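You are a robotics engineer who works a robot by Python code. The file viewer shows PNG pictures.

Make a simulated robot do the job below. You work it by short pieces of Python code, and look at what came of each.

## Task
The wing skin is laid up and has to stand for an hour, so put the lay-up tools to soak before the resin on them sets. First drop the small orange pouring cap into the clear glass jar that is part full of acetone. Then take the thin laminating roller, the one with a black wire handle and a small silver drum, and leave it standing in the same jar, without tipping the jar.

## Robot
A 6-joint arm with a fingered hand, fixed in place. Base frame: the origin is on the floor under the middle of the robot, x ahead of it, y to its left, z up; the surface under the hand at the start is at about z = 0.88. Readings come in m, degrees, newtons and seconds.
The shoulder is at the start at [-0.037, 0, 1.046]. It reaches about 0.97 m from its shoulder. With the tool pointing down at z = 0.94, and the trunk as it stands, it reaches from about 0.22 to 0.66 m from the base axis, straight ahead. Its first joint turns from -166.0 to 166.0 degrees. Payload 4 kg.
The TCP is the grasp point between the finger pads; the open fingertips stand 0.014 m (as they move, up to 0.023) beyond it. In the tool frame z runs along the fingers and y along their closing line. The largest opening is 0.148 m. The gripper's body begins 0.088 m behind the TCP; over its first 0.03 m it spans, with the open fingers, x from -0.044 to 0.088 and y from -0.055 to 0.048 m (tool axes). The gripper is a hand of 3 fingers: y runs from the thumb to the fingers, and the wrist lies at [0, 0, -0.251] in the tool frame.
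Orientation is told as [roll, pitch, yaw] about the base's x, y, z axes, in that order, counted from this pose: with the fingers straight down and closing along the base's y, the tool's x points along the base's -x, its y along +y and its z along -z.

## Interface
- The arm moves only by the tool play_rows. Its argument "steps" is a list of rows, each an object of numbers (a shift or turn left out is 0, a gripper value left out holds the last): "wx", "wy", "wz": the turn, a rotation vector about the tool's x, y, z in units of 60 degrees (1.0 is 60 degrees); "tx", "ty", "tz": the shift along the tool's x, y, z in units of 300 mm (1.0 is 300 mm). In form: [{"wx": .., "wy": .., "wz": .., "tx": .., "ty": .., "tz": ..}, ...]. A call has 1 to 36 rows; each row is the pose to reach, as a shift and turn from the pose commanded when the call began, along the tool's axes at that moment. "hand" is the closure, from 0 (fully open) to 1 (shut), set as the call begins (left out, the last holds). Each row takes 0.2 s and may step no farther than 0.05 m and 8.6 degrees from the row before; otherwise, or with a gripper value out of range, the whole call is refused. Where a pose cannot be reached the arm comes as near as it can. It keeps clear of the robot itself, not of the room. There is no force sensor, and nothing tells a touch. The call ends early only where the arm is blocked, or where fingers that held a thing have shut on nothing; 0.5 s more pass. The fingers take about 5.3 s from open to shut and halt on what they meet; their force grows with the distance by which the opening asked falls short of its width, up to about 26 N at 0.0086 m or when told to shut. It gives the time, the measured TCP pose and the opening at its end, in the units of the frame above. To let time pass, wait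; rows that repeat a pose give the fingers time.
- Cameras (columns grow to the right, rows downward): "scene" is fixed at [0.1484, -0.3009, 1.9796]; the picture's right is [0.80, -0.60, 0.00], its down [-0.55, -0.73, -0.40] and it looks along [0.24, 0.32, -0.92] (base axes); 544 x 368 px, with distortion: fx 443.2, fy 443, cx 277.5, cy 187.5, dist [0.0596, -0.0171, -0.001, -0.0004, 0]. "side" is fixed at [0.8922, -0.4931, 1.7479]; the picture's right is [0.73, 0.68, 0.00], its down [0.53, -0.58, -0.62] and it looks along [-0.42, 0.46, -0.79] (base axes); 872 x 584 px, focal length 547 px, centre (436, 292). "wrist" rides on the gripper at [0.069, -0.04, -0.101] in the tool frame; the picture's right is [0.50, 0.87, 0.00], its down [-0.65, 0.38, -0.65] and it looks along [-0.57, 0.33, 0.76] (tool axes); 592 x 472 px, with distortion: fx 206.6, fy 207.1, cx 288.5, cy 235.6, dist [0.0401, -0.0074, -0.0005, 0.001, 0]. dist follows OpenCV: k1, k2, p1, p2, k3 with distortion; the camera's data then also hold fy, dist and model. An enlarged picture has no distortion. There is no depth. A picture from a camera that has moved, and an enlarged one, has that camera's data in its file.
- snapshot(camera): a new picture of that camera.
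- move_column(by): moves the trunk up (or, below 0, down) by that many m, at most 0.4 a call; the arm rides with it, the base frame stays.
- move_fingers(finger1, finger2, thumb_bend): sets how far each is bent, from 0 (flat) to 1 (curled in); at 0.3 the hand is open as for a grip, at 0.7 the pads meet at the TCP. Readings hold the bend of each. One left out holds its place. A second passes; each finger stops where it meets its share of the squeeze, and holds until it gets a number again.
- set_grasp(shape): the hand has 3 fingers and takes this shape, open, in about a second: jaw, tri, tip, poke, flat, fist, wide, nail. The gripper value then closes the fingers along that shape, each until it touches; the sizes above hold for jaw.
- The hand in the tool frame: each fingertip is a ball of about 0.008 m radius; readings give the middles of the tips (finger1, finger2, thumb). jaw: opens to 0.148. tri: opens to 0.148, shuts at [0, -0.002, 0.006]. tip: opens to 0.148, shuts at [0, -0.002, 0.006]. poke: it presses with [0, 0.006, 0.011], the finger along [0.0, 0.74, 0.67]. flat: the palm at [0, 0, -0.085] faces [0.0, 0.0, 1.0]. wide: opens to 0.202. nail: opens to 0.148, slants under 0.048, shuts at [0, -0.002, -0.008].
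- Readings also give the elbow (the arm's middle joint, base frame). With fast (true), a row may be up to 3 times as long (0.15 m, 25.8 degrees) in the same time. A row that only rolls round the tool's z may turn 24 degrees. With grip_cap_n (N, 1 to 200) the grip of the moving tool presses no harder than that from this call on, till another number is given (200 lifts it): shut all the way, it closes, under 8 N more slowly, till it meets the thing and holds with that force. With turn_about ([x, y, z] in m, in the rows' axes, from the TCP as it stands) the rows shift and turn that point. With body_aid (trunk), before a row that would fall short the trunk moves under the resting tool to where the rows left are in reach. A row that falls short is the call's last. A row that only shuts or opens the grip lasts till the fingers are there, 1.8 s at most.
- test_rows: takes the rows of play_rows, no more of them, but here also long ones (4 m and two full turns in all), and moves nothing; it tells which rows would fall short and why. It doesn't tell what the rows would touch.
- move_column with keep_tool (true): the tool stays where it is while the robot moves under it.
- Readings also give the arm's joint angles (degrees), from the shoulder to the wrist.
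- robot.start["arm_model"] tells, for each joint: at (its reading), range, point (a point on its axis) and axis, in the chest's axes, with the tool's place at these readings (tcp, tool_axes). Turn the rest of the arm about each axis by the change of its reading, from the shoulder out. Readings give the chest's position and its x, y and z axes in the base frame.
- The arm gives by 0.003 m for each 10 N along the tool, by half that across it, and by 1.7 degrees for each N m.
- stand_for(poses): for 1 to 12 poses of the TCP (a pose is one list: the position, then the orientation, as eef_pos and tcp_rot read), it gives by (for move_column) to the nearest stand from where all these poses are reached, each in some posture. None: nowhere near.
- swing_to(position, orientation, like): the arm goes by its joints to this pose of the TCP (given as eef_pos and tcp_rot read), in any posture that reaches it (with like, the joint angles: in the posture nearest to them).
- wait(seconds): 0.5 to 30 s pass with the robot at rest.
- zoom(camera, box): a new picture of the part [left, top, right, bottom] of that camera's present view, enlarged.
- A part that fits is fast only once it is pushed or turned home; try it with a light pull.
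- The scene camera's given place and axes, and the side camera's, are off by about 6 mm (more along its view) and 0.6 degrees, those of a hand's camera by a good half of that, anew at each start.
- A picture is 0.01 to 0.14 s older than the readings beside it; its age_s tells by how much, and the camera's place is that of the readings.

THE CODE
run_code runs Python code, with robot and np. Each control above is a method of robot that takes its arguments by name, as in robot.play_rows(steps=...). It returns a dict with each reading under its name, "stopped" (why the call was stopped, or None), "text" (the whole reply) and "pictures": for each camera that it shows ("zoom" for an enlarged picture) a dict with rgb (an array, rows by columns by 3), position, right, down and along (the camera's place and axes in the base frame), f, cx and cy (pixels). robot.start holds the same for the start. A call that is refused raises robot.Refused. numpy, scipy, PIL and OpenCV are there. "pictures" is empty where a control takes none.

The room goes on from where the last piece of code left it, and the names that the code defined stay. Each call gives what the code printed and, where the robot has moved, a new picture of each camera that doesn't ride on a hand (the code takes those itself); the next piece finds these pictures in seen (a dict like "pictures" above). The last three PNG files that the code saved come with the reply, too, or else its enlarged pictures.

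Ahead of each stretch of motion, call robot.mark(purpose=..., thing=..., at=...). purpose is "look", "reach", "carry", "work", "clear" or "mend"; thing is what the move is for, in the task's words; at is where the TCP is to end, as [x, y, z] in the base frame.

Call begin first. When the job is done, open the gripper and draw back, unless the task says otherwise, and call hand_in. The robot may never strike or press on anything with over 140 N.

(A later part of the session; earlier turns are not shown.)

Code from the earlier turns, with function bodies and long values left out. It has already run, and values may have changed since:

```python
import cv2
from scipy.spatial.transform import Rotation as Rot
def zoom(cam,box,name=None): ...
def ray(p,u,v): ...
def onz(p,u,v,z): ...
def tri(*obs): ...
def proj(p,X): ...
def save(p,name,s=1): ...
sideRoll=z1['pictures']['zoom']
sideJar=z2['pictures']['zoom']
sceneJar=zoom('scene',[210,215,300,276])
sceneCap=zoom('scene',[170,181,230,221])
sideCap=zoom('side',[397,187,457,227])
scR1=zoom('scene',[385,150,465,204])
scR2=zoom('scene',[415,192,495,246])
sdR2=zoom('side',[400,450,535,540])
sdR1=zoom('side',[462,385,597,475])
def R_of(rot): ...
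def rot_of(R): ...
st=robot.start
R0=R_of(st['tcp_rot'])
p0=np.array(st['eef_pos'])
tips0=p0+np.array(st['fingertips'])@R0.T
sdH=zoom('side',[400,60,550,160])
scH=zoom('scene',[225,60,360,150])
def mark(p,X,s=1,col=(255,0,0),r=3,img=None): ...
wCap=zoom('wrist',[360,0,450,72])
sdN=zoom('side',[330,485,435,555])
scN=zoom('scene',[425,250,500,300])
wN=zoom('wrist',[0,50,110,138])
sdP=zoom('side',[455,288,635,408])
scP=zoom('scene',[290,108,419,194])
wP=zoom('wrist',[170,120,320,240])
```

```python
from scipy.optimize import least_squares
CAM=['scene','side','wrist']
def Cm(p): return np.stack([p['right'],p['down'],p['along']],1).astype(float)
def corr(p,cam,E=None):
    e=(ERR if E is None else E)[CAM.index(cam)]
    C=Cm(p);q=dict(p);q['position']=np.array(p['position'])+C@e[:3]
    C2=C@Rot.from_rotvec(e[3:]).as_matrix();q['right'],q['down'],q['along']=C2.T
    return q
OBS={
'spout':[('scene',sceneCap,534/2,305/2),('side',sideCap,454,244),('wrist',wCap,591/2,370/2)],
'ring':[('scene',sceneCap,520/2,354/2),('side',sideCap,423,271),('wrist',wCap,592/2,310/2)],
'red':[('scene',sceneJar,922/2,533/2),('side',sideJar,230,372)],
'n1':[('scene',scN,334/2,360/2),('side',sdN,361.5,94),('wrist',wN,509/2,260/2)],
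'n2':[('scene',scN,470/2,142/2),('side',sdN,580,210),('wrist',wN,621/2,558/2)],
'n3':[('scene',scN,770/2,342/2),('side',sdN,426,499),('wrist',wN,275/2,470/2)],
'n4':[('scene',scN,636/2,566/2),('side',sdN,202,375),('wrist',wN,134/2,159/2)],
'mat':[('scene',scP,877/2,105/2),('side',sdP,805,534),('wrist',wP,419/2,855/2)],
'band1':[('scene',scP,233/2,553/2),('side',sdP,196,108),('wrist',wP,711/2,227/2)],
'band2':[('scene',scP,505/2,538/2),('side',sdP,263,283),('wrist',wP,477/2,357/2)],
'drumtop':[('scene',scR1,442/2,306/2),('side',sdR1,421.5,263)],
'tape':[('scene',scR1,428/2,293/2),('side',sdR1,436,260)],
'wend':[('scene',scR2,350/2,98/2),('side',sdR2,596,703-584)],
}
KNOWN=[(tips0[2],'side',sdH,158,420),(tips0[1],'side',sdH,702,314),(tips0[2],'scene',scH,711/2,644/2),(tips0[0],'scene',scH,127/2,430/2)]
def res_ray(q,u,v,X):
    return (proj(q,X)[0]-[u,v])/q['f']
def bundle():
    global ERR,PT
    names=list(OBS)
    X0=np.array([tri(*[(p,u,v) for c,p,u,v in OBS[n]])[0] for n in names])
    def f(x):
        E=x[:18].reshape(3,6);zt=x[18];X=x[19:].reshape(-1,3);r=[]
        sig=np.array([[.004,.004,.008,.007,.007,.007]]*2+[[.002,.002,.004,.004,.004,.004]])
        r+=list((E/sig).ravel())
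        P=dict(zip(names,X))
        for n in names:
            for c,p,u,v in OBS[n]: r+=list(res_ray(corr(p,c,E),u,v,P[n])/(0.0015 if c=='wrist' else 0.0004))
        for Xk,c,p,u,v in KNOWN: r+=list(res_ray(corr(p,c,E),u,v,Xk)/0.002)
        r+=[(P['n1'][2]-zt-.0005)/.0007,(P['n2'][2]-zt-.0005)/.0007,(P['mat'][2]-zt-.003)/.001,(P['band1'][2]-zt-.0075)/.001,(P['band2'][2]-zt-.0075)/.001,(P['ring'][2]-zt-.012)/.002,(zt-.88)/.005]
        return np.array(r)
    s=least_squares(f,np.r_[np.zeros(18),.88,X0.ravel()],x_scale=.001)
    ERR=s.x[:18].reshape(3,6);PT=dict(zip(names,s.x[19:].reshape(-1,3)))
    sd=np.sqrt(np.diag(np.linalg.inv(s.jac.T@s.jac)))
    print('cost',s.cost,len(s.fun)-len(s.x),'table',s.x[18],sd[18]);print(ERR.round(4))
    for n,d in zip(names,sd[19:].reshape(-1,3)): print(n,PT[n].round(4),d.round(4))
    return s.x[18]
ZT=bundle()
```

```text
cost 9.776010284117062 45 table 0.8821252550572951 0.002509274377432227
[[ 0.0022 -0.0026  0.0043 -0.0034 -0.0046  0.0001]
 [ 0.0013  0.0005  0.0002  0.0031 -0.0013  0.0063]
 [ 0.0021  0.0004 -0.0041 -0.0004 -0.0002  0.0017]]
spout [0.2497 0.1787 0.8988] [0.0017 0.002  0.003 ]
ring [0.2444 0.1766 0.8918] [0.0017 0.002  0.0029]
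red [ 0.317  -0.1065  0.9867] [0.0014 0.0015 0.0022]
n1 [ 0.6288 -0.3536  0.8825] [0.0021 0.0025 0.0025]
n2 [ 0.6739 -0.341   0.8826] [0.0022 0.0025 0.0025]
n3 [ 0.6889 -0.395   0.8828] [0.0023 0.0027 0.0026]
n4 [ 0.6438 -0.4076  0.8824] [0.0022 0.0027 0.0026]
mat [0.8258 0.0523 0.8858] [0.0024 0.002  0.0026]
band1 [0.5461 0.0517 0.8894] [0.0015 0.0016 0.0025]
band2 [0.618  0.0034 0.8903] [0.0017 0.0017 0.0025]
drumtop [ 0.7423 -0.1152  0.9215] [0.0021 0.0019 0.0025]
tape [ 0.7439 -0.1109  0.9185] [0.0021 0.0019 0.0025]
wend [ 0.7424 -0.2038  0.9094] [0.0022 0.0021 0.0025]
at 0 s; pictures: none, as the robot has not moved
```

```python
sc=lambda p:corr(p,'scene'); sd_=lambda p:corr(p,'side'); wr=lambda p:corr(p,'wrist')
def circ(c,r,n=60):
    t=np.linspace(0,2*np.pi,n,endpoint=False);return np.array(c)+r*np.stack([np.cos(t),np.sin(t),0*t],1)
rim=tri((sc(sceneJar),517/2,298/2),(sd_(sideJar),322,228));print('rim',rim)
liq=tri((sc(sceneJar),533/2,388/2),(sd_(sideJar),338,330));print('liq',liq)
def diam(p,a,b,z): return np.linalg.norm(onz(p,*a,z)-onz(p,*b,z))
print('rim outer',diam(sc(sceneJar),(326/2,300/2),(708/2,300/2),.985),'inner',diam(sc(sceneJar),(341/2,300/2),(695/2,300/2),.985),'liq',diam(sc(sceneJar),(352/2,388/2),(716/2,388/2),.918))
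print('cap',diam(sc(sceneCap),(412/2,358/2),(628/2,350/2),.892))
print('tab',tri((sc(sceneCap),690/2,354/2),(sd_(sideCap),460,394),(wr(wCap),435/2,462/2)))
cup=tri((sc(scR2),601/2,578/2),(sd_(sdR2),164,785-584));print('cup',cup,diam(sd_(sdR2),(43,201),(285,201),cup[0][2]))
def onx(p,u,v,x):
    o,d=ray(p,u,v); return o+d*(x-o[0])/d[0]
print('end',tri((sc(scR2),812/2,630/2),(sd_(sdR2),248,1122-584)))
top=[onx(sc(scR1),u/2,v/2,.7424) for u,v in [(418,390),(442,306),(458,293),(480,313),(600,460),(760,660)]]+[onx(sc(scR2),u/2,v/2,.7424) for u,v in [(375,107),(480,233),(600,365),(700,472),(805,590),(814,622),(800,633),(770,617),(615,420),(500,283),(420,185),(350,98)]]
top=np.array(top);print(top.round(4))
J=(rim[0]+liq[0])/2
X=np.vstack([circ([J[0],J[1],rim[0][2]],.034),circ([J[0],J[1],ZT],.04)])
save(mark(sd_(sideJar),X,1.5,r=1),'a.png');save(mark(sc(sceneJar),X,2,r=1),'b.png');save(mark(sd_(sideRoll),top,1.5,r=2),'c.png')
```

```text
rim (array([ 0.28302562, -0.02288863,  0.9851938 ]), [0.00017302894917681466, 0.0001730289491767042])
liq (array([ 0.28322533, -0.02198226,  0.91917445]), [0.0002826860183025463, 0.00028268601830242624])
rim outer 0.07329478992854575 inner 0.06792228535920301 liq 0.07405524287674081
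cap 0.031220396815827143
tab (array([0.26332546, 0.16790898, 0.88401822]), [0.003212093087165364, 0.0020623881639374375, 0.004482912134801325])
cup (array([ 0.68964008, -0.29834081,  0.95069151]), [0.00010378294298552498, 0.00010378294298565517]) 0.05466595351888118
end (array([ 0.74226728, -0.32831673,  0.89536083]), [8.11818092999023e-05, 8.118180929998989e-05])
[[ 0.7424 -0.1203  0.8918]
 [ 0.7424 -0.1151  0.9212]
 [ 0.7424 -0.1163  0.929 ]
 [ 0.7424 -0.1219  0.9296]
 [ 0.7424 -0.1566  0.9235]
 [ 0.7424 -0.2029  0.9143]
 [ 0.7424 -0.2084  0.9135]
 [ 0.7424 -0.2377  0.9089]
 [ 0.7424 -0.2693  0.9068]
 [ 0.7424 -0.2949  0.9059]
 [ 0.7424 -0.3221  0.9035]
 [ 0.7424 -0.3275  0.8977]
 [ 0.7424 -0.3276  0.8911]
 [ 0.7424 -0.3222  0.8871]
 [ 0.7424 -0.2783  0.8966]
 [ 0.7424 -0.2465  0.9012]
 [ 0.7424 -0.2239  0.9052]
 [ 0.7424 -0.2039  0.9091]]
at 0 s; pictures: a.png, b.png, c.png
```

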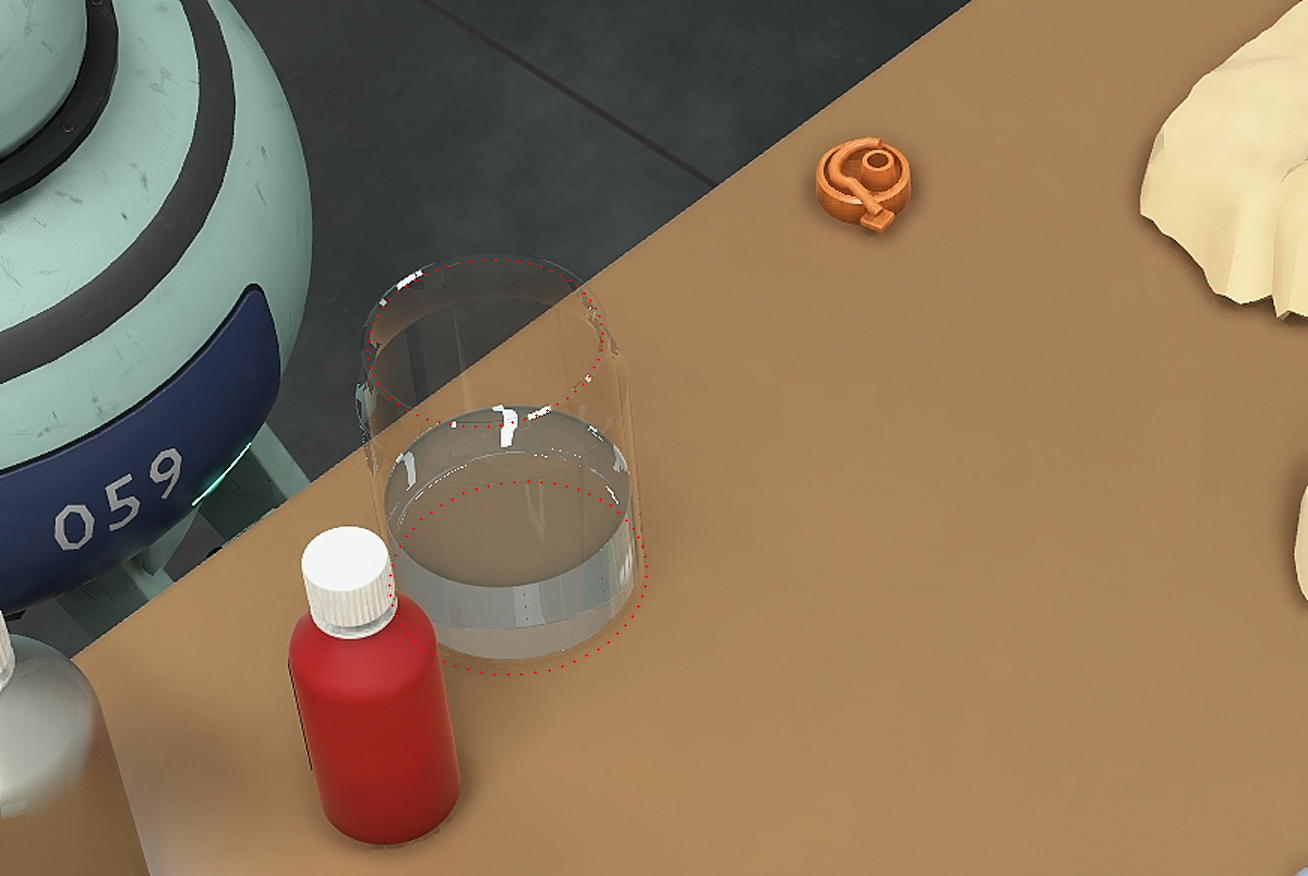

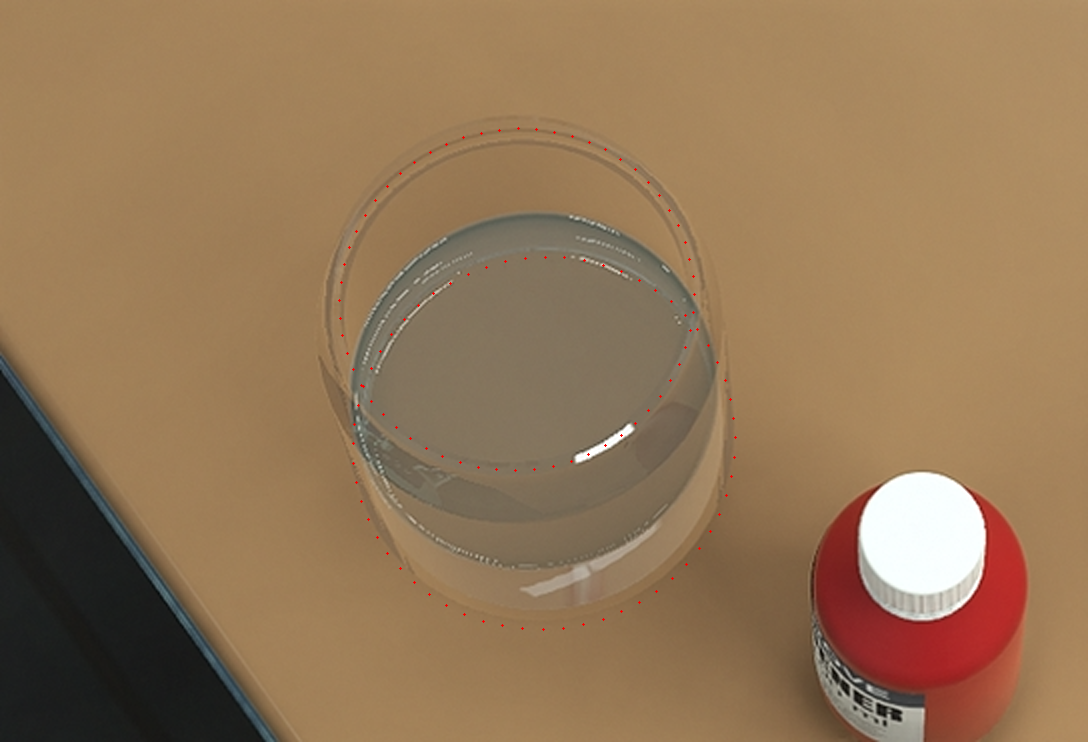

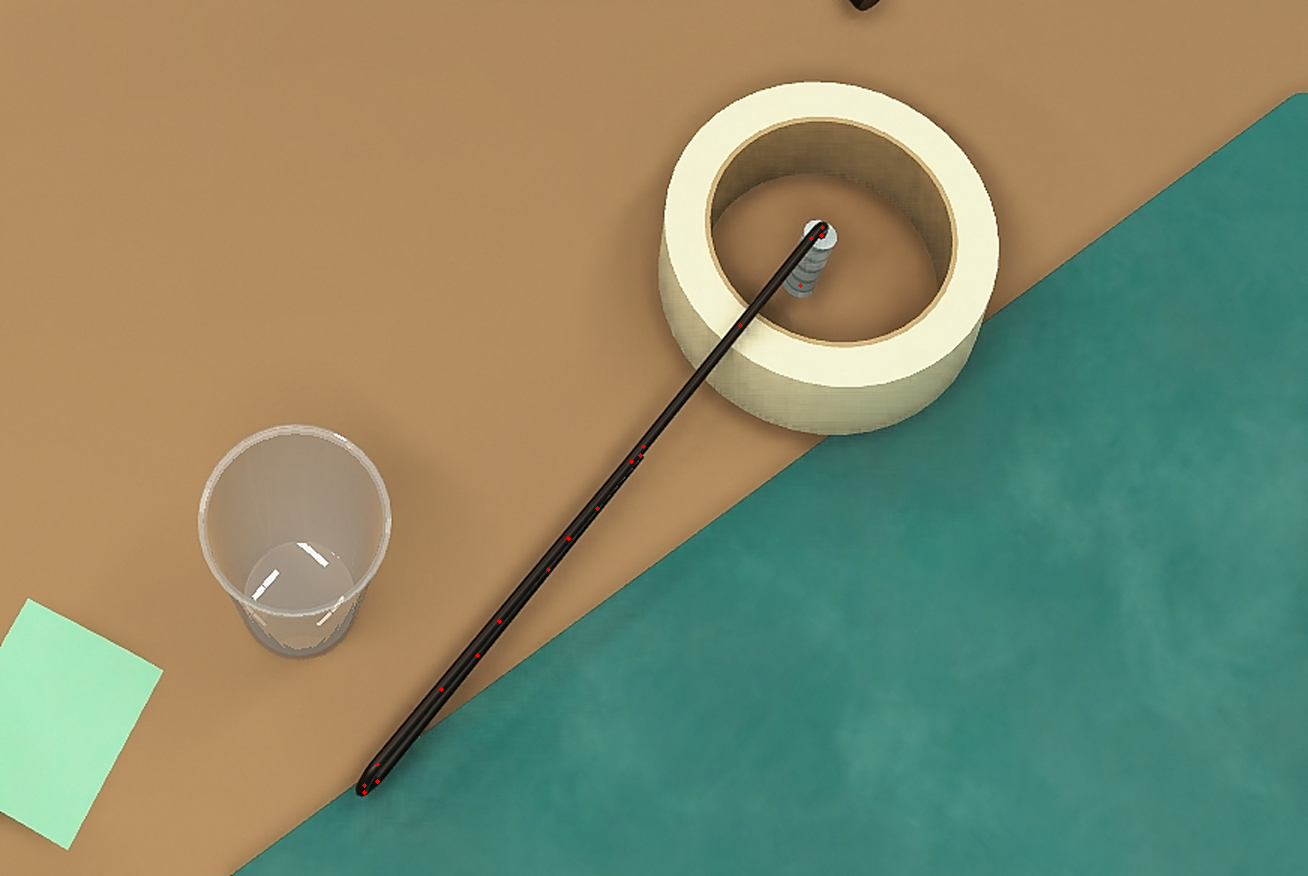

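```python
AM=st['arm_model']
def fk(q,chest=None,full=False):
    r=chest or st
    Cp=np.array(r['chest position']);CR=np.array(r['chest axes']).T
    R=np.eye(3);t=np.zeros(3);pts=[]
    for i in range(7):
        p=np.array(AM['point'][i]);pts.append(Cp+CR@(R@p+t))
        a=np.array(AM['axis'][i])
        if not a.any(): continue
        Ri=Rot.from_rotvec(a/np.linalg.norm(a)*np.radians(q[i]-AM['at'][i])).as_matrix()
        t=R@(p-Ri@p)+t;R=R@Ri
    P=Cp+CR@(R@np.array(AM['tcp'])+t);RR=CR@R@np.array(AM['tool_axes']).T
    return (P,RR,np.array(pts)) if full else (P,RR)
print(fk(AM['at']))
IDX=[0,1,3,4,5,6]
def ik(P,R,q0,chest=None):
    lo=np.array(AM['range'])[IDX,0];hi=np.array(AM['range'])[IDX,1]
    def f(x):
        q=np.zeros(7);q[IDX]=x;p,r=fk(q,chest)
        return np.r_[(p-P),0.2*Rot.from_matrix(R.T@r).as_rotvec()]
    s=least_squares(f,np.clip(np.array(q0)[IDX],lo+.01,hi-.01),bounds=(lo,hi))
    q=np.zeros(7);q[IDX]=s.x;return q,np.linalg.norm(s.fun)
def Rg(phi,th):
    # thumb on the -x side; phi outward lean, th lean toward the drum
    return Rot.from_euler('x',th,degrees=True).as_matrix()@Rot.from_euler('y',-phi,degrees=True).as_matrix()@R_of([0,0,-90])
G=np.array([.7424,-.245,.910])
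for phi in (0,10,15,20,25,30,35):
    for th in (0,10):
        R=Rg(phi,th);q,e=ik(G,R,[17,60,0,40,0,50,-20])
        r=robot.stand_for(poses=[list(G)+list(rot_of(R))])
        print(phi,th,q.round(0),round(e,4),r['text'])
```

```text
(array([0.43971286, 0.0649    , 1.28802788]), array([[-9.999852e-01,  9.837000e-05,  7.065600e-04],
       [ 1.000000e-04,  1.000000e+00,  0.000000e+00],
       [-7.065600e-04, -1.797000e-05, -9.999852e-01]]))
0 0 [ 18.  66.   0.  12.   3.  78. -18.] 0.0633 by: None
0 10 [ 21.  67.   0.  12.  14.  79. -20.] 0.0718 by: None
10 0 [ 19.  67.   0.  12.   7.  74. -19.] 0.0374 by: None
10 10 [ 22.  67.   0.  12.  17.  75. -21.] 0.0461 by: None
15 0 [ 20.  67.   0.  12.   9.  72. -20.] 0.0246 by: None
15 10 [ 23.  67.   0.  12.  19.  73. -22.] 0.0333 by: None
20 0 [ 20.  67.   0.  12.  11.  70. -21.] 0.0118 by: None
20 10 [ 23.  68.   0.  12.  21.  72. -23.] 0.0206 by: None
25 0 [ 21.  64.   0.  19.  13.  64. -23.] 0.0 by: None
25 10 [ 24.  68.   0.  12.  23.  70. -24.] 0.008 by: None
30 0 [ 21.  55.   0.  39.  18.  49. -29.] 0.0 by: 0.1
30 10 [ 24.  61.   0.  28.  28.  59. -30.] 0.0 by: None
35 0 [ 22.  51.   0.  50.  25.  39. -35.] 0.0 by: 0.1
35 10 [ 25.  55.   0.  43.  35.  48. -38.] 0.0 by: 0.1
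at 0 s; pictures: scene, side
```

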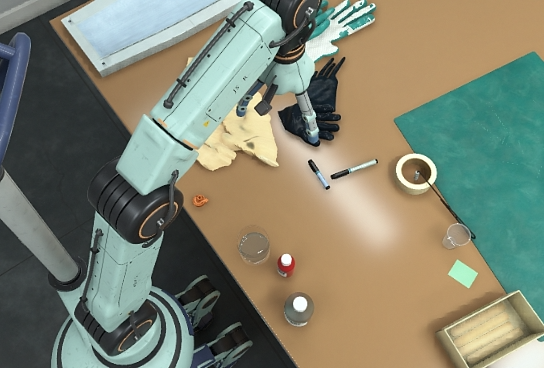

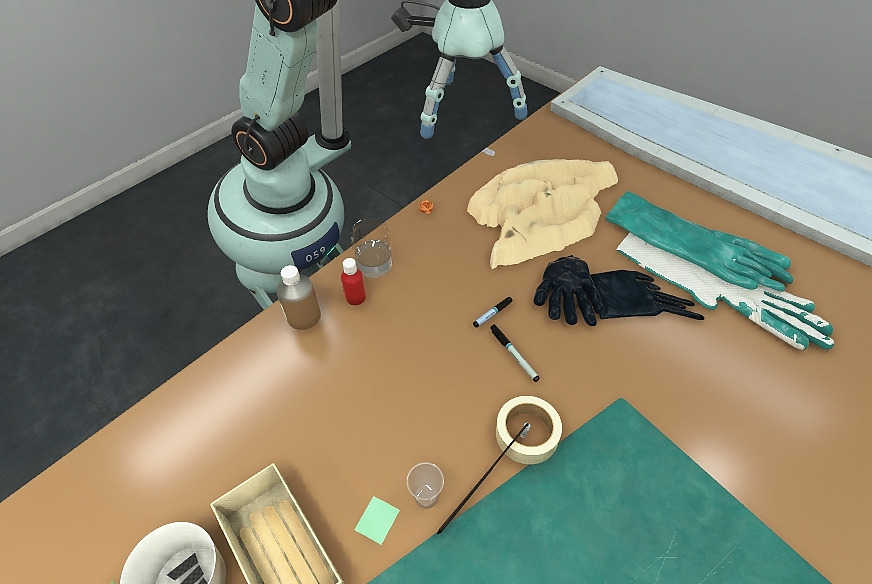

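```python
from scipy.spatial.transform import Slerp
cmdP=p0.copy();cmdR=R0.copy();last=st
def row(P,R,P0=None,R0_=None):
    P0=cmdP if P0 is None else P0;R0_=cmdR if R0_ is None else R0_
    t=R0_.T@(np.array(P)-P0)/.3;w=Rot.from_matrix(R0_.T@R).as_rotvec(degrees=True)/60
    return dict(zip(['wx','wy','wz','tx','ty','tz'],map(float,np.r_[w,t])))
def test(poses):
    try: return robot.test_rows(steps=[row(*p) for p in poses])['text']
    except robot.Refused as e: return 'REFUSED '+str(e)
for phi,th in [(25,0),(27,0),(30,0),(30,5),(30,10),(35,0)]:
    R=Rg(phi,th)
    print(phi,th,test([(G-R[:,2]*.08,R),(G,R),(G+[0,0,.05],R)]))
def Rj(az,lean,dip=0):
    # tool z horizontal toward azimuth az (dipping by dip), tool x down, rolled by lean
    z=np.array([np.cos(np.radians(az)),np.sin(np.radians(az)),0]);x=np.array([0,0,-1.]);R=np.stack([x,np.cross(z,x),z],1)
    return R@Rot.from_euler('z',lean,degrees=True).as_matrix()@Rot.from_euler('y',dip,degrees=True).as_matrix()
for az in (-50,-60,-70,-80,-90,-100,-110):
  for lean in (-25,0,25):
    R=Rj(az,lean);q,e=ik(np.array([.283,-.005,1.02]),R,[-35,30,0,110,80,100,-40]);print(az,lean,q.round(0),round(e,4))
for yaw in (0,-30,-60,-90):
    print(yaw,ik(np.array([.2444,.1766,.897]),R_of([0,0,yaw]),AM['at'])[0].round(0),ik(np.array([.283,-.0225,1.0]),R_of([0,0,yaw]),AM['at'])[0].round(0))
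```

```text
25 0 would fall short: row 3 (row 3: the arm is stretched; short by 0.031 m and 0.0 degrees; the last pose is in reach with the trunk moved by 0.05 m; with body_aid the robot looks for a place from which the rows are in reach)
fingertips at the last pose, as now bent (base frame): [[0.782, -0.174, 0.971], [0.782, -0.316, 0.971], [0.671, -0.245, 0.92]]
27 0 every row is in reach
fingertips at the last pose, as now bent (base frame): [[0.782, -0.174, 0.973], [0.782, -0.316, 0.973], [0.672, -0.245, 0.917]]
30 0 every row is in reach
fingertips at the last pose, as now bent (base frame): [[0.781, -0.174, 0.975], [0.781, -0.316, 0.975], [0.675, -0.245, 0.913]]
30 5 every row is in reach
fingertips at the last pose, as now bent (base frame): [[0.781, -0.176, 0.981], [0.781, -0.317, 0.969], [0.675, -0.241, 0.914]]
30 10 every row is in reach
fingertips at the last pose, as now bent (base frame): [[0.781, -0.178, 0.987], [0.781, -0.318, 0.962], [0.675, -0.237, 0.914]]
35 0 every row is in reach
fingertips at the last pose, as now bent (base frame): [[0.78, -0.174, 0.978], [0.78, -0.316, 0.978], [0.679, -0.245, 0.908]]
-50 -25 [ 19.  37.   0. 147. 164. 115.  60.] 0.2562
-50 0 [154. 118.   0. 147.  41.  60.  30.] 0.2443
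-50 25 [154. 118.   0. 147.  41.  60.  55.] 0.2443
-60 -25 [ 21.  37.   0. 147. 164. 115.  59.] 0.279
-60 0 [151. 118.   0. 147.  44.  65.  23.] 0.2598
-60 25 [151. 118.   0. 147.  44.  65.  48.] 0.2598
-70 -25 [-44.  23.   0. 138. -68. 101.  57.] 0.0
-70 0 [149. 118.   0. 147.  46.  70.  18.] 0.277
-70 25 [ -37.   61.    0.  147.  -69.  115. -172.] 0.1884
-80 -25 [-41.  25.   0. 131. -62. 104.  54.] 0.0
-80 0 [148. 118.   0. 147.  47.  74.  12.] 0.2954
-80 25 [ -35.   60.    0.  147.  -67.  115. -172.] 0.2045
-90 -25 [-38.  27.   0. 124. -56. 107.  52.] 0.0
-90 0 [ -31.   71.    0.  147.  -63.  115. -172.] 0.2784
-90 25 [ -35.   57.    0.  147.  -65.  112. -172.] 0.2225
-100 -25 [-34.  29.   0. 118. -51. 111.  50.] 0.0
-100 0 [-34.  29.   0. 118. -51. 111.  75.] 0.0
-100 25 [ -36.   54.    0.  147.  -63.  108. -172.] 0.2413
-110 -25 [-30.  31.   0. 112. -45. 114.  49.] 0.0
-110 0 [-30.  31.   0. 112. -45. 114.  74.] 0.0
-110 25 [ -36.   50.    0.  147.  -61.  103. -172.] 0.2603
0 [-34.   1.   0. 135. -10.  36. -48.] [  5. -13.   0. 129.   1.  54. -95.]
-30 [-34.   1.   0. 135. -10.  36. -18.] [  5. -13.   0. 129.   1.  54. -65.]
-60 [-34.   1.   0. 135. -10.  36.  12.] [  5. -13.   0. 129.   1.  54. -35.]
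-90 [-34.   1.   0. 135. -10.  36.  42.] [  5. -13.   0. 129.   1.  54.  -5.]
at 0 s; pictures: scene, side
```

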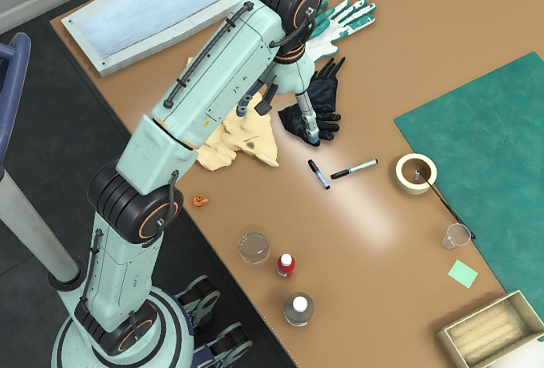

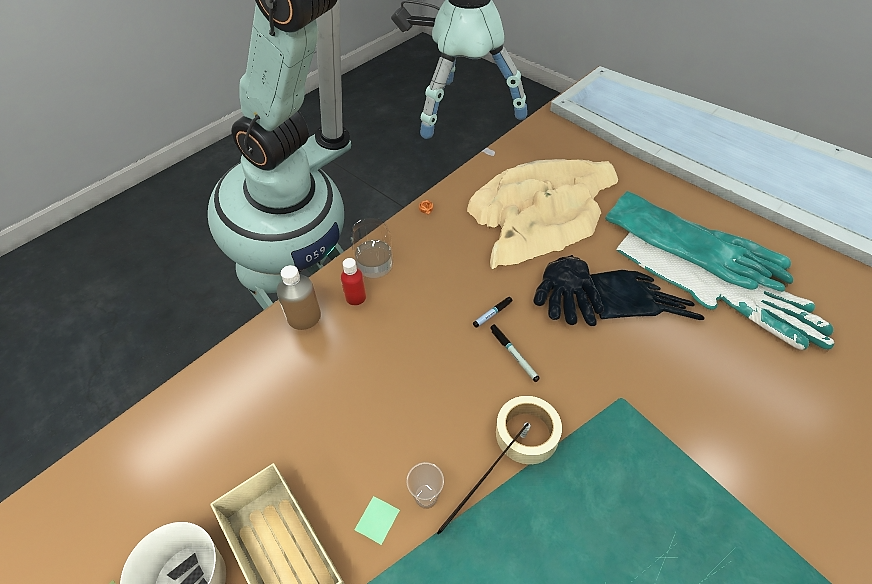

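```python
from scipy.interpolate import CubicSpline
def ease(n):
    t=np.arange(1,n+1)/n;return t*t*(3-2*t)
def bez(ctrl,s):
    c=[np.array(x,float) for x in ctrl]
    while len(c)>1: c=[a+(b-a)*s for a,b in zip(c[:-1],c[1:])]
    return c[0]
def slerp(Ra,Rb,s): return Ra@Rot.from_rotvec(s*Rot.from_matrix(Ra.T@Rb).as_rotvec()).as_matrix()
def path(ctrl,R=None,n=10):
    R=cmdR if R is None else R
    return [(bez([cmdP]+list(ctrl),s),slerp(cmdR,R,s)) for s in ease(n)]
def steps(poses):
    ps=[(cmdP,cmdR)]+poses
    return max(np.linalg.norm(a[0]-b[0]) for a,b in zip(ps[:-1],ps[1:])),max(np.degrees(Rot.from_matrix(a[1].T@b[1]).magnitude()) for a,b in zip(ps[:-1],ps[1:]))
def play(poses,**kw):
    global cmdP,cmdR,last
    r=robot.play_rows(steps=[row(*p) for p in poses],**kw);last=r
    if r['stopped']: cmdP=np.array(r['eef_pos']);cmdR=R_of(r['tcp_rot'])
    else: cmdP,cmdR=np.array(poses[-1][0]),poses[-1][1]
    print(r['text']);print('cmd',cmdP.round(4),rot_of(cmdR).round(1))
    return r
def tips(r=None):
    r=r or last;return np.array(r['eef_pos'])+np.array(r['fingertips'])@R_of(r['tcp_rot']).T
C=PT['ring'].copy()
ps=path([[C[0],C[1],1.12],[C[0],C[1],.955]],R_of([0,0,0]),17);print(steps(ps),test(ps))
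robot.mark(purpose='reach',thing='small orange pouring cap',at=[float(C[0]),float(C[1]),0.90])
r=play(ps,hand=0.62)
w1=robot.snapshot(camera='wrist')['pictures']['wrist']
u,v=proj(wr(w1),C)[0];wCap2=zoom('wrist',[int(u-60),int(v-48),int(u+60),int(v+48)])
save(w1,'a.png',1.5);save(mark(wr(wCap2),[PT['ring'],PT['spout']],2),'b.png')
```

```text
(np.float64(0.03754550873378074), np.float64(0.0088133523305516)) every row is in reach
fingertips at the last pose, as now bent (base frame): [[0.174, 0.217, 0.949], [0.316, 0.217, 0.949], [0.245, 0.094, 0.949]]
time_s: 3.9
eef_pos: [0.2445, 0.1777, 0.9555]
tcp_rot: [0.0, -0.1, 0.0]
gripper_width: 0.0558
shape: jaw
bend: [0.55, 0.55, 0.55]
fingertips: [[0.031, 0.0182, 0.0058], [-0.0308, 0.0185, 0.0058], [-0.0002, -0.0365, 0.0057]]
joint angles: [-35.5, -5.7, 0.0, 131.0, -8.3, 46.5, -49.2]
elbow: [0.032, 0.0006, 1.4184]
joints allow a turn about the tool's z of: [220.0, -120.0]
trunk travel left (down, up): [-0.198, 0.119]
chest position: [-0.0667, -0.0, 1.0511]
chest axes: [[0.9837, 0.0, -0.1797], [0.0, 1.0, 0.0], [0.1797, 0.0, 0.9837]]
cmd [0.2444 0.1766 0.955 ] [0. 0. 0.]
at 4 s; pictures: scene, side, a.png, b.png
```

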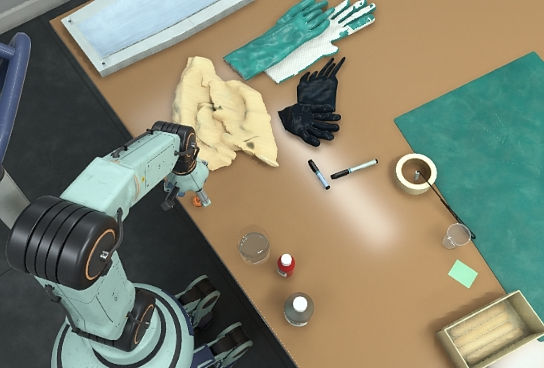

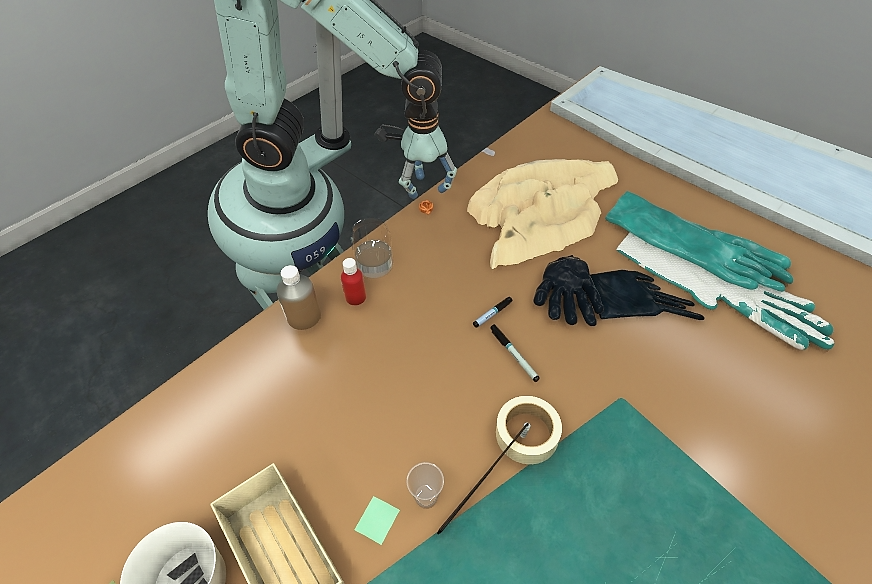

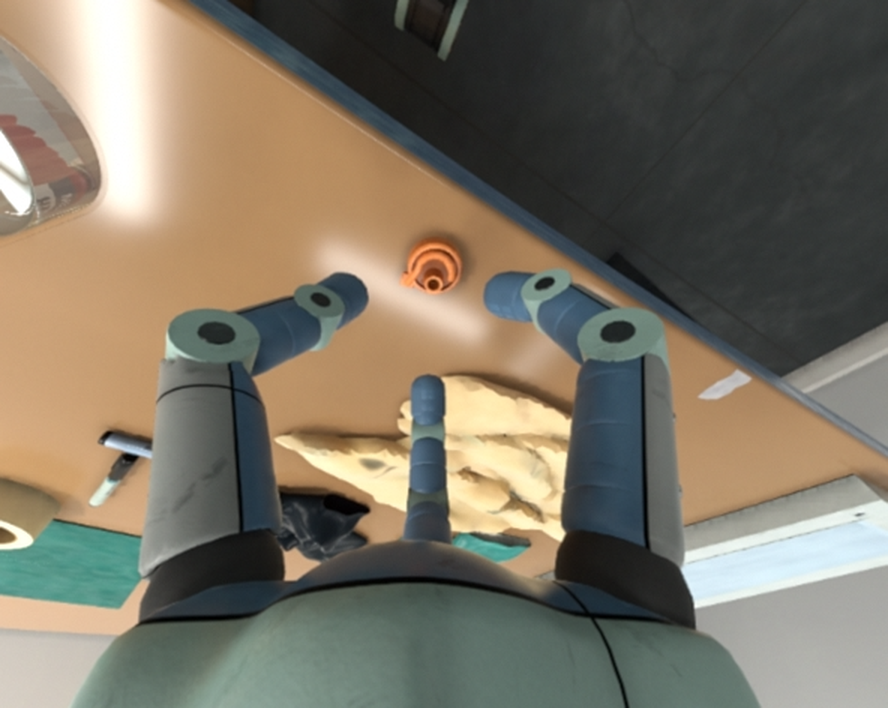

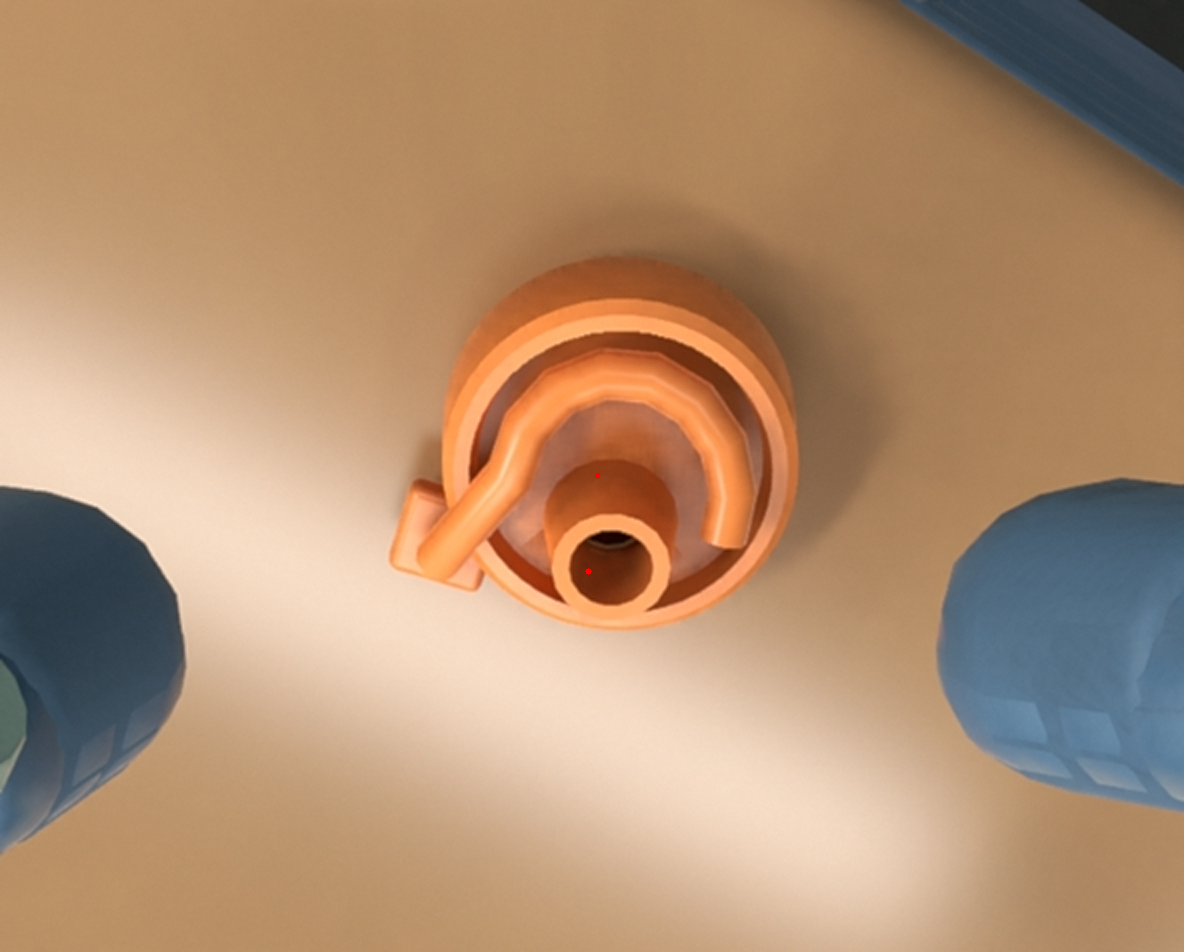

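```python
OBS['spout'].append(('wrist',wCap2,611/2,566/2));OBS['ring'].append(('wrist',wCap2,620/2,472/2))
T1=tips()
wT=zoom('wrist',[195,150,380,298]); sdT=zoom('side',[370,145,484,221]); scT=zoom('scene',[160,168,232,216])
save(mark(wr(wT),T1,2),'a.png');save(mark(sd_(sdT),T1,1.5),'b.png');save(mark(sc(scT),T1,2),'c.png')
print(proj(wr(wT),T1)*2,proj(sd_(sdT),T1)*1.5,proj(sc(scT),T1)*2)
print(wT['f']*2*.008/np.linalg.norm(T1-wT['position'],axis=1))
```

```text
[[931.33995963 303.34149824]
 [605.51387276 694.37682304]
 [262.64199661 302.5796217 ]] [[588.90966206 351.65258288]
 [824.87878252 491.65734092]
 [509.89968697 562.61067863]] [[304.69562075 380.50169787]
 [617.4508533  174.51592171]
 [643.31405417 520.26182338]]
[83.22757851 67.62934592 84.06452438]
at 4 s; pictures: a.png, b.png, c.png
```

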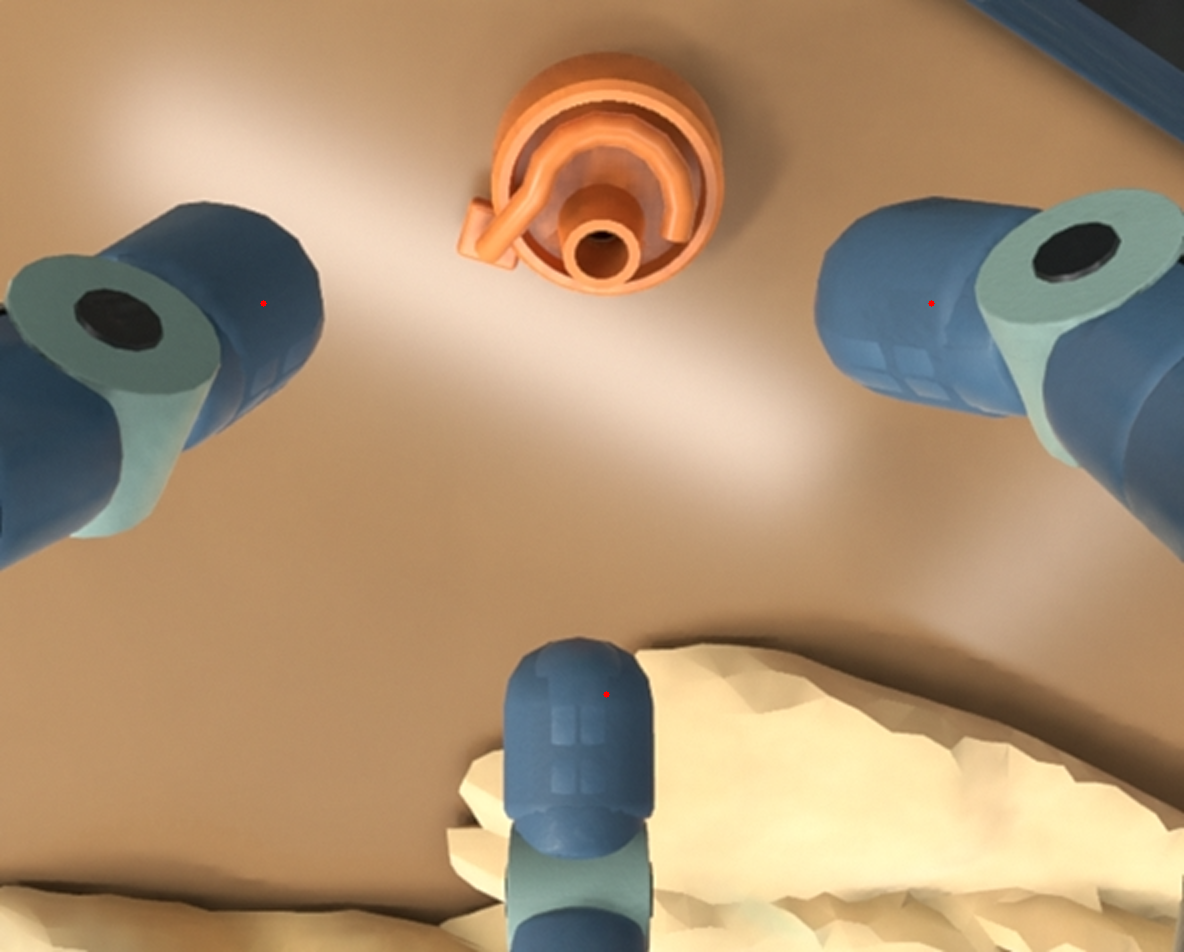

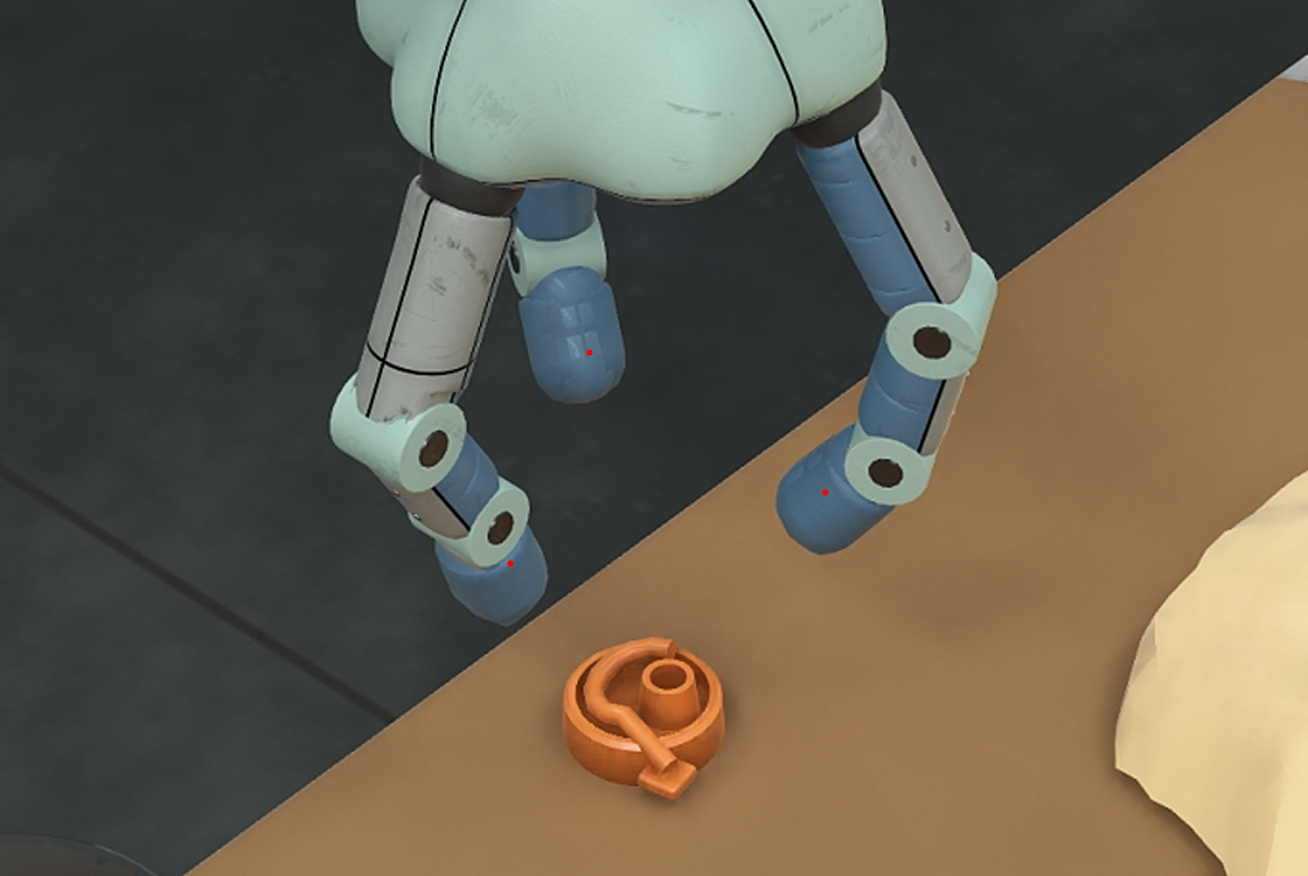

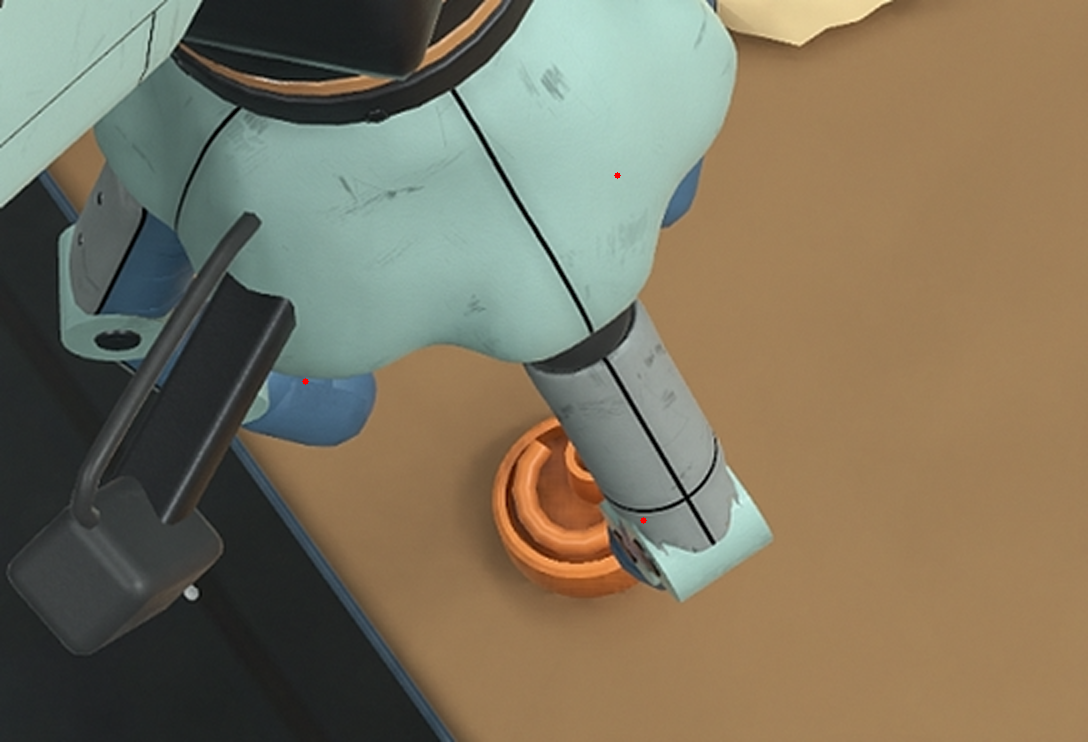

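```python
for X,(u,v) in zip(T1,[(905,295),(579,708),(237,302)]): KNOWN.append((X,'wrist',wT,u/2,v/2))
for X,(u,v) in zip(T1,[(577,358),(823,508),(499,575)]): KNOWN.append((X,'side',sdT,u/1.5,v/1.5))
KNOWN.append((T1[0],'scene',scT,325/2,395/2))
def bundle():
    global ERR,PT
    names=list(OBS)
    X0=np.array([tri(*[(p,u,v) for c,p,u,v in OBS[n]])[0] for n in names])
    dist=lambda p,X:np.linalg.norm(np.array(p['position'])-X)
    def f(x):
        E=x[:18].reshape(3,6);zt=x[18];X=x[19:].reshape(-1,3);r=[]
        sig=np.array([[.004,.004,.008,.007,.007,.007]]*2+[[.003,.003,.005,.005,.005,.005]])
        r+=list((E/sig).ravel())
        P=dict(zip(names,X))
        for n,x0 in zip(names,X0):
            for c,p,u,v in OBS[n]: r+=list(res_ray(corr(p,c,E),u,v,P[n])/(np.hypot(.002,.0006/dist(p,x0)) if c=='wrist' else 0.0004))
        for Xk,c,p,u,v in KNOWN: r+=list(res_ray(corr(p,c,E),u,v,Xk)*dist(p,Xk)/0.001)
        r+=[(P['n1'][2]-zt-.0005)/.0007,(P['n2'][2]-zt-.0005)/.0007,(P['mat'][2]-zt-.003)/.001,(P['band1'][2]-zt-.0075)/.001,(P['band2'][2]-zt-.0075)/.001,(P['ring'][2]-zt-.011)/.001,(zt-.88)/.005]
        return np.array(r)
    s=least_squares(f,np.r_[np.zeros(18),.88,X0.ravel()],x_scale=.001)
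    ERR=s.x[:18].reshape(3,6);PT=dict(zip(names,s.x[19:].reshape(-1,3)))
    sd=np.sqrt(np.diag(np.linalg.inv(s.jac.T@s.jac)))
    print('cost',s.cost,len(s.fun)-len(s.x),'table',s.x[18],sd[18]);print(ERR.round(4))
    for n,d in zip(names,sd[19:].reshape(-1,3)): print(n,PT[n].round(4),d.round(4))
    return s.x[18]
ZT=bundle()
rim=tri((sc(sceneJar),517/2,298/2),(sd_(sideJar),322,228));print('rim',rim)
```

```text
cost 15.048215066138122 63 table 0.8803678199419239 0.0010032378454575713
[[ 0.0059 -0.0033  0.0052 -0.0032 -0.0107  0.0038]
 [-0.0014  0.0016  0.0049  0.0062  0.0019  0.0074]
 [ 0.0045  0.0005 -0.0029  0.0015  0.0006  0.0056]]
spout [0.2478 0.1829 0.8976] [0.0005 0.0007 0.001 ]
ring [0.2426 0.1808 0.8907] [0.0005 0.0007 0.0009]
red [ 0.3154 -0.1035  0.9859] [0.0008 0.0008 0.0011]
n1 [ 0.6257 -0.3504  0.8807] [0.0014 0.0017 0.0011]
n2 [ 0.6707 -0.338   0.8807] [0.0014 0.0017 0.0011]
n3 [ 0.6855 -0.3918  0.8807] [0.0016 0.0019 0.0013]
n4 [ 0.6406 -0.4044  0.8805] [0.0015 0.0018 0.0013]
mat [0.8233 0.0548 0.884 ] [0.0014 0.0016 0.0012]
band1 [0.544  0.055  0.8878] [0.0008 0.001  0.0011]
band2 [0.6157 0.0063 0.8888] [0.001  0.0011 0.0011]
drumtop [ 0.7395 -0.1127  0.9197] [0.0013 0.0015 0.0012]
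tape [ 0.7412 -0.1084  0.9167] [0.0013 0.0015 0.0012]
wend [ 0.7394 -0.2012  0.9074] [0.0014 0.0016 0.0013]
rim (array([ 0.28153459, -0.0197309 ,  0.98440985]), [0.00011860018553730883, 0.00011860018553725213])
at 4 s; pictures: none, as the robot has not moved
```

```python
Cg=np.array([.2426,.1803,.8958])
robot.mark(purpose='reach',thing='small orange pouring cap',at=Cg.tolist())
r=play(path([[Cg[0],Cg[1],.925],Cg],None,7))
r=play([(cmdP,cmdR)],hand=1.0,grip_cap_n=9)
wz=zoom('wrist',[195,150,380,298]); sz=zoom('side',[385,175,469,231])
save(wz,'a.png',1.5);save(sz,'b.png')
```

```text
time_s: 5.7
eef_pos: [0.2424, 0.1817, 0.8964]
tcp_rot: [0.0, -0.1, 0.0]
gripper_width: 0.0558
shape: jaw
bend: [0.55, 0.55, 0.55]
fingertips: [[0.031, 0.0182, 0.0058], [-0.0308, 0.0185, 0.0058], [-0.0002, -0.0365, 0.0057]]
joint angles: [-35.1, 1.6, 0.0, 134.8, -10.3, 35.5, -47.0]
elbow: [0.0657, 0.0262, 1.4047]
joints allow a turn about the tool's z of: [220.0, -120.0]
trunk travel left (down, up): [-0.198, 0.119]
chest position: [-0.0668, -0.0, 1.0511]
chest axes: [[0.9837, 0.0, -0.1796], [0.0, 1.0, 0.0], [0.1796, 0.0, 0.9837]]
cmd [0.2426 0.1803 0.8958] [0. 0. 0.]
time_s: 8.2
eef_pos: [0.2425, 0.1817, 0.8968]
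tcp_rot: [0.0, -0.1, 0.0]
gripper_width: 0.0
shape: jaw
bend: [0.69, 0.69, 0.7]
fingertips: [[0.0071, 0.004, 0.008], [-0.0089, 0.0041, 0.0072], [-0.0002, -0.0064, 0.0073]]
joint angles: [-35.1, 1.5, 0.0, 134.8, -10.2, 35.6, -47.0]
elbow: [0.0689, 0.0273, 1.4076]
joints allow a turn about the tool's z of: [220.0, -120.0]
trunk travel left (down, up): [-0.198, 0.119]
chest position: [-0.0668, -0.0, 1.0511]
chest axes: [[0.9837, 0.0, -0.1796], [0.0, 1.0, 0.0], [0.1796, 0.0, 0.9837]]
cmd [0.2426 0.1803 0.8958] [0. 0. 0.]
at 8 s; pictures: scene, side, a.png, b.png
```

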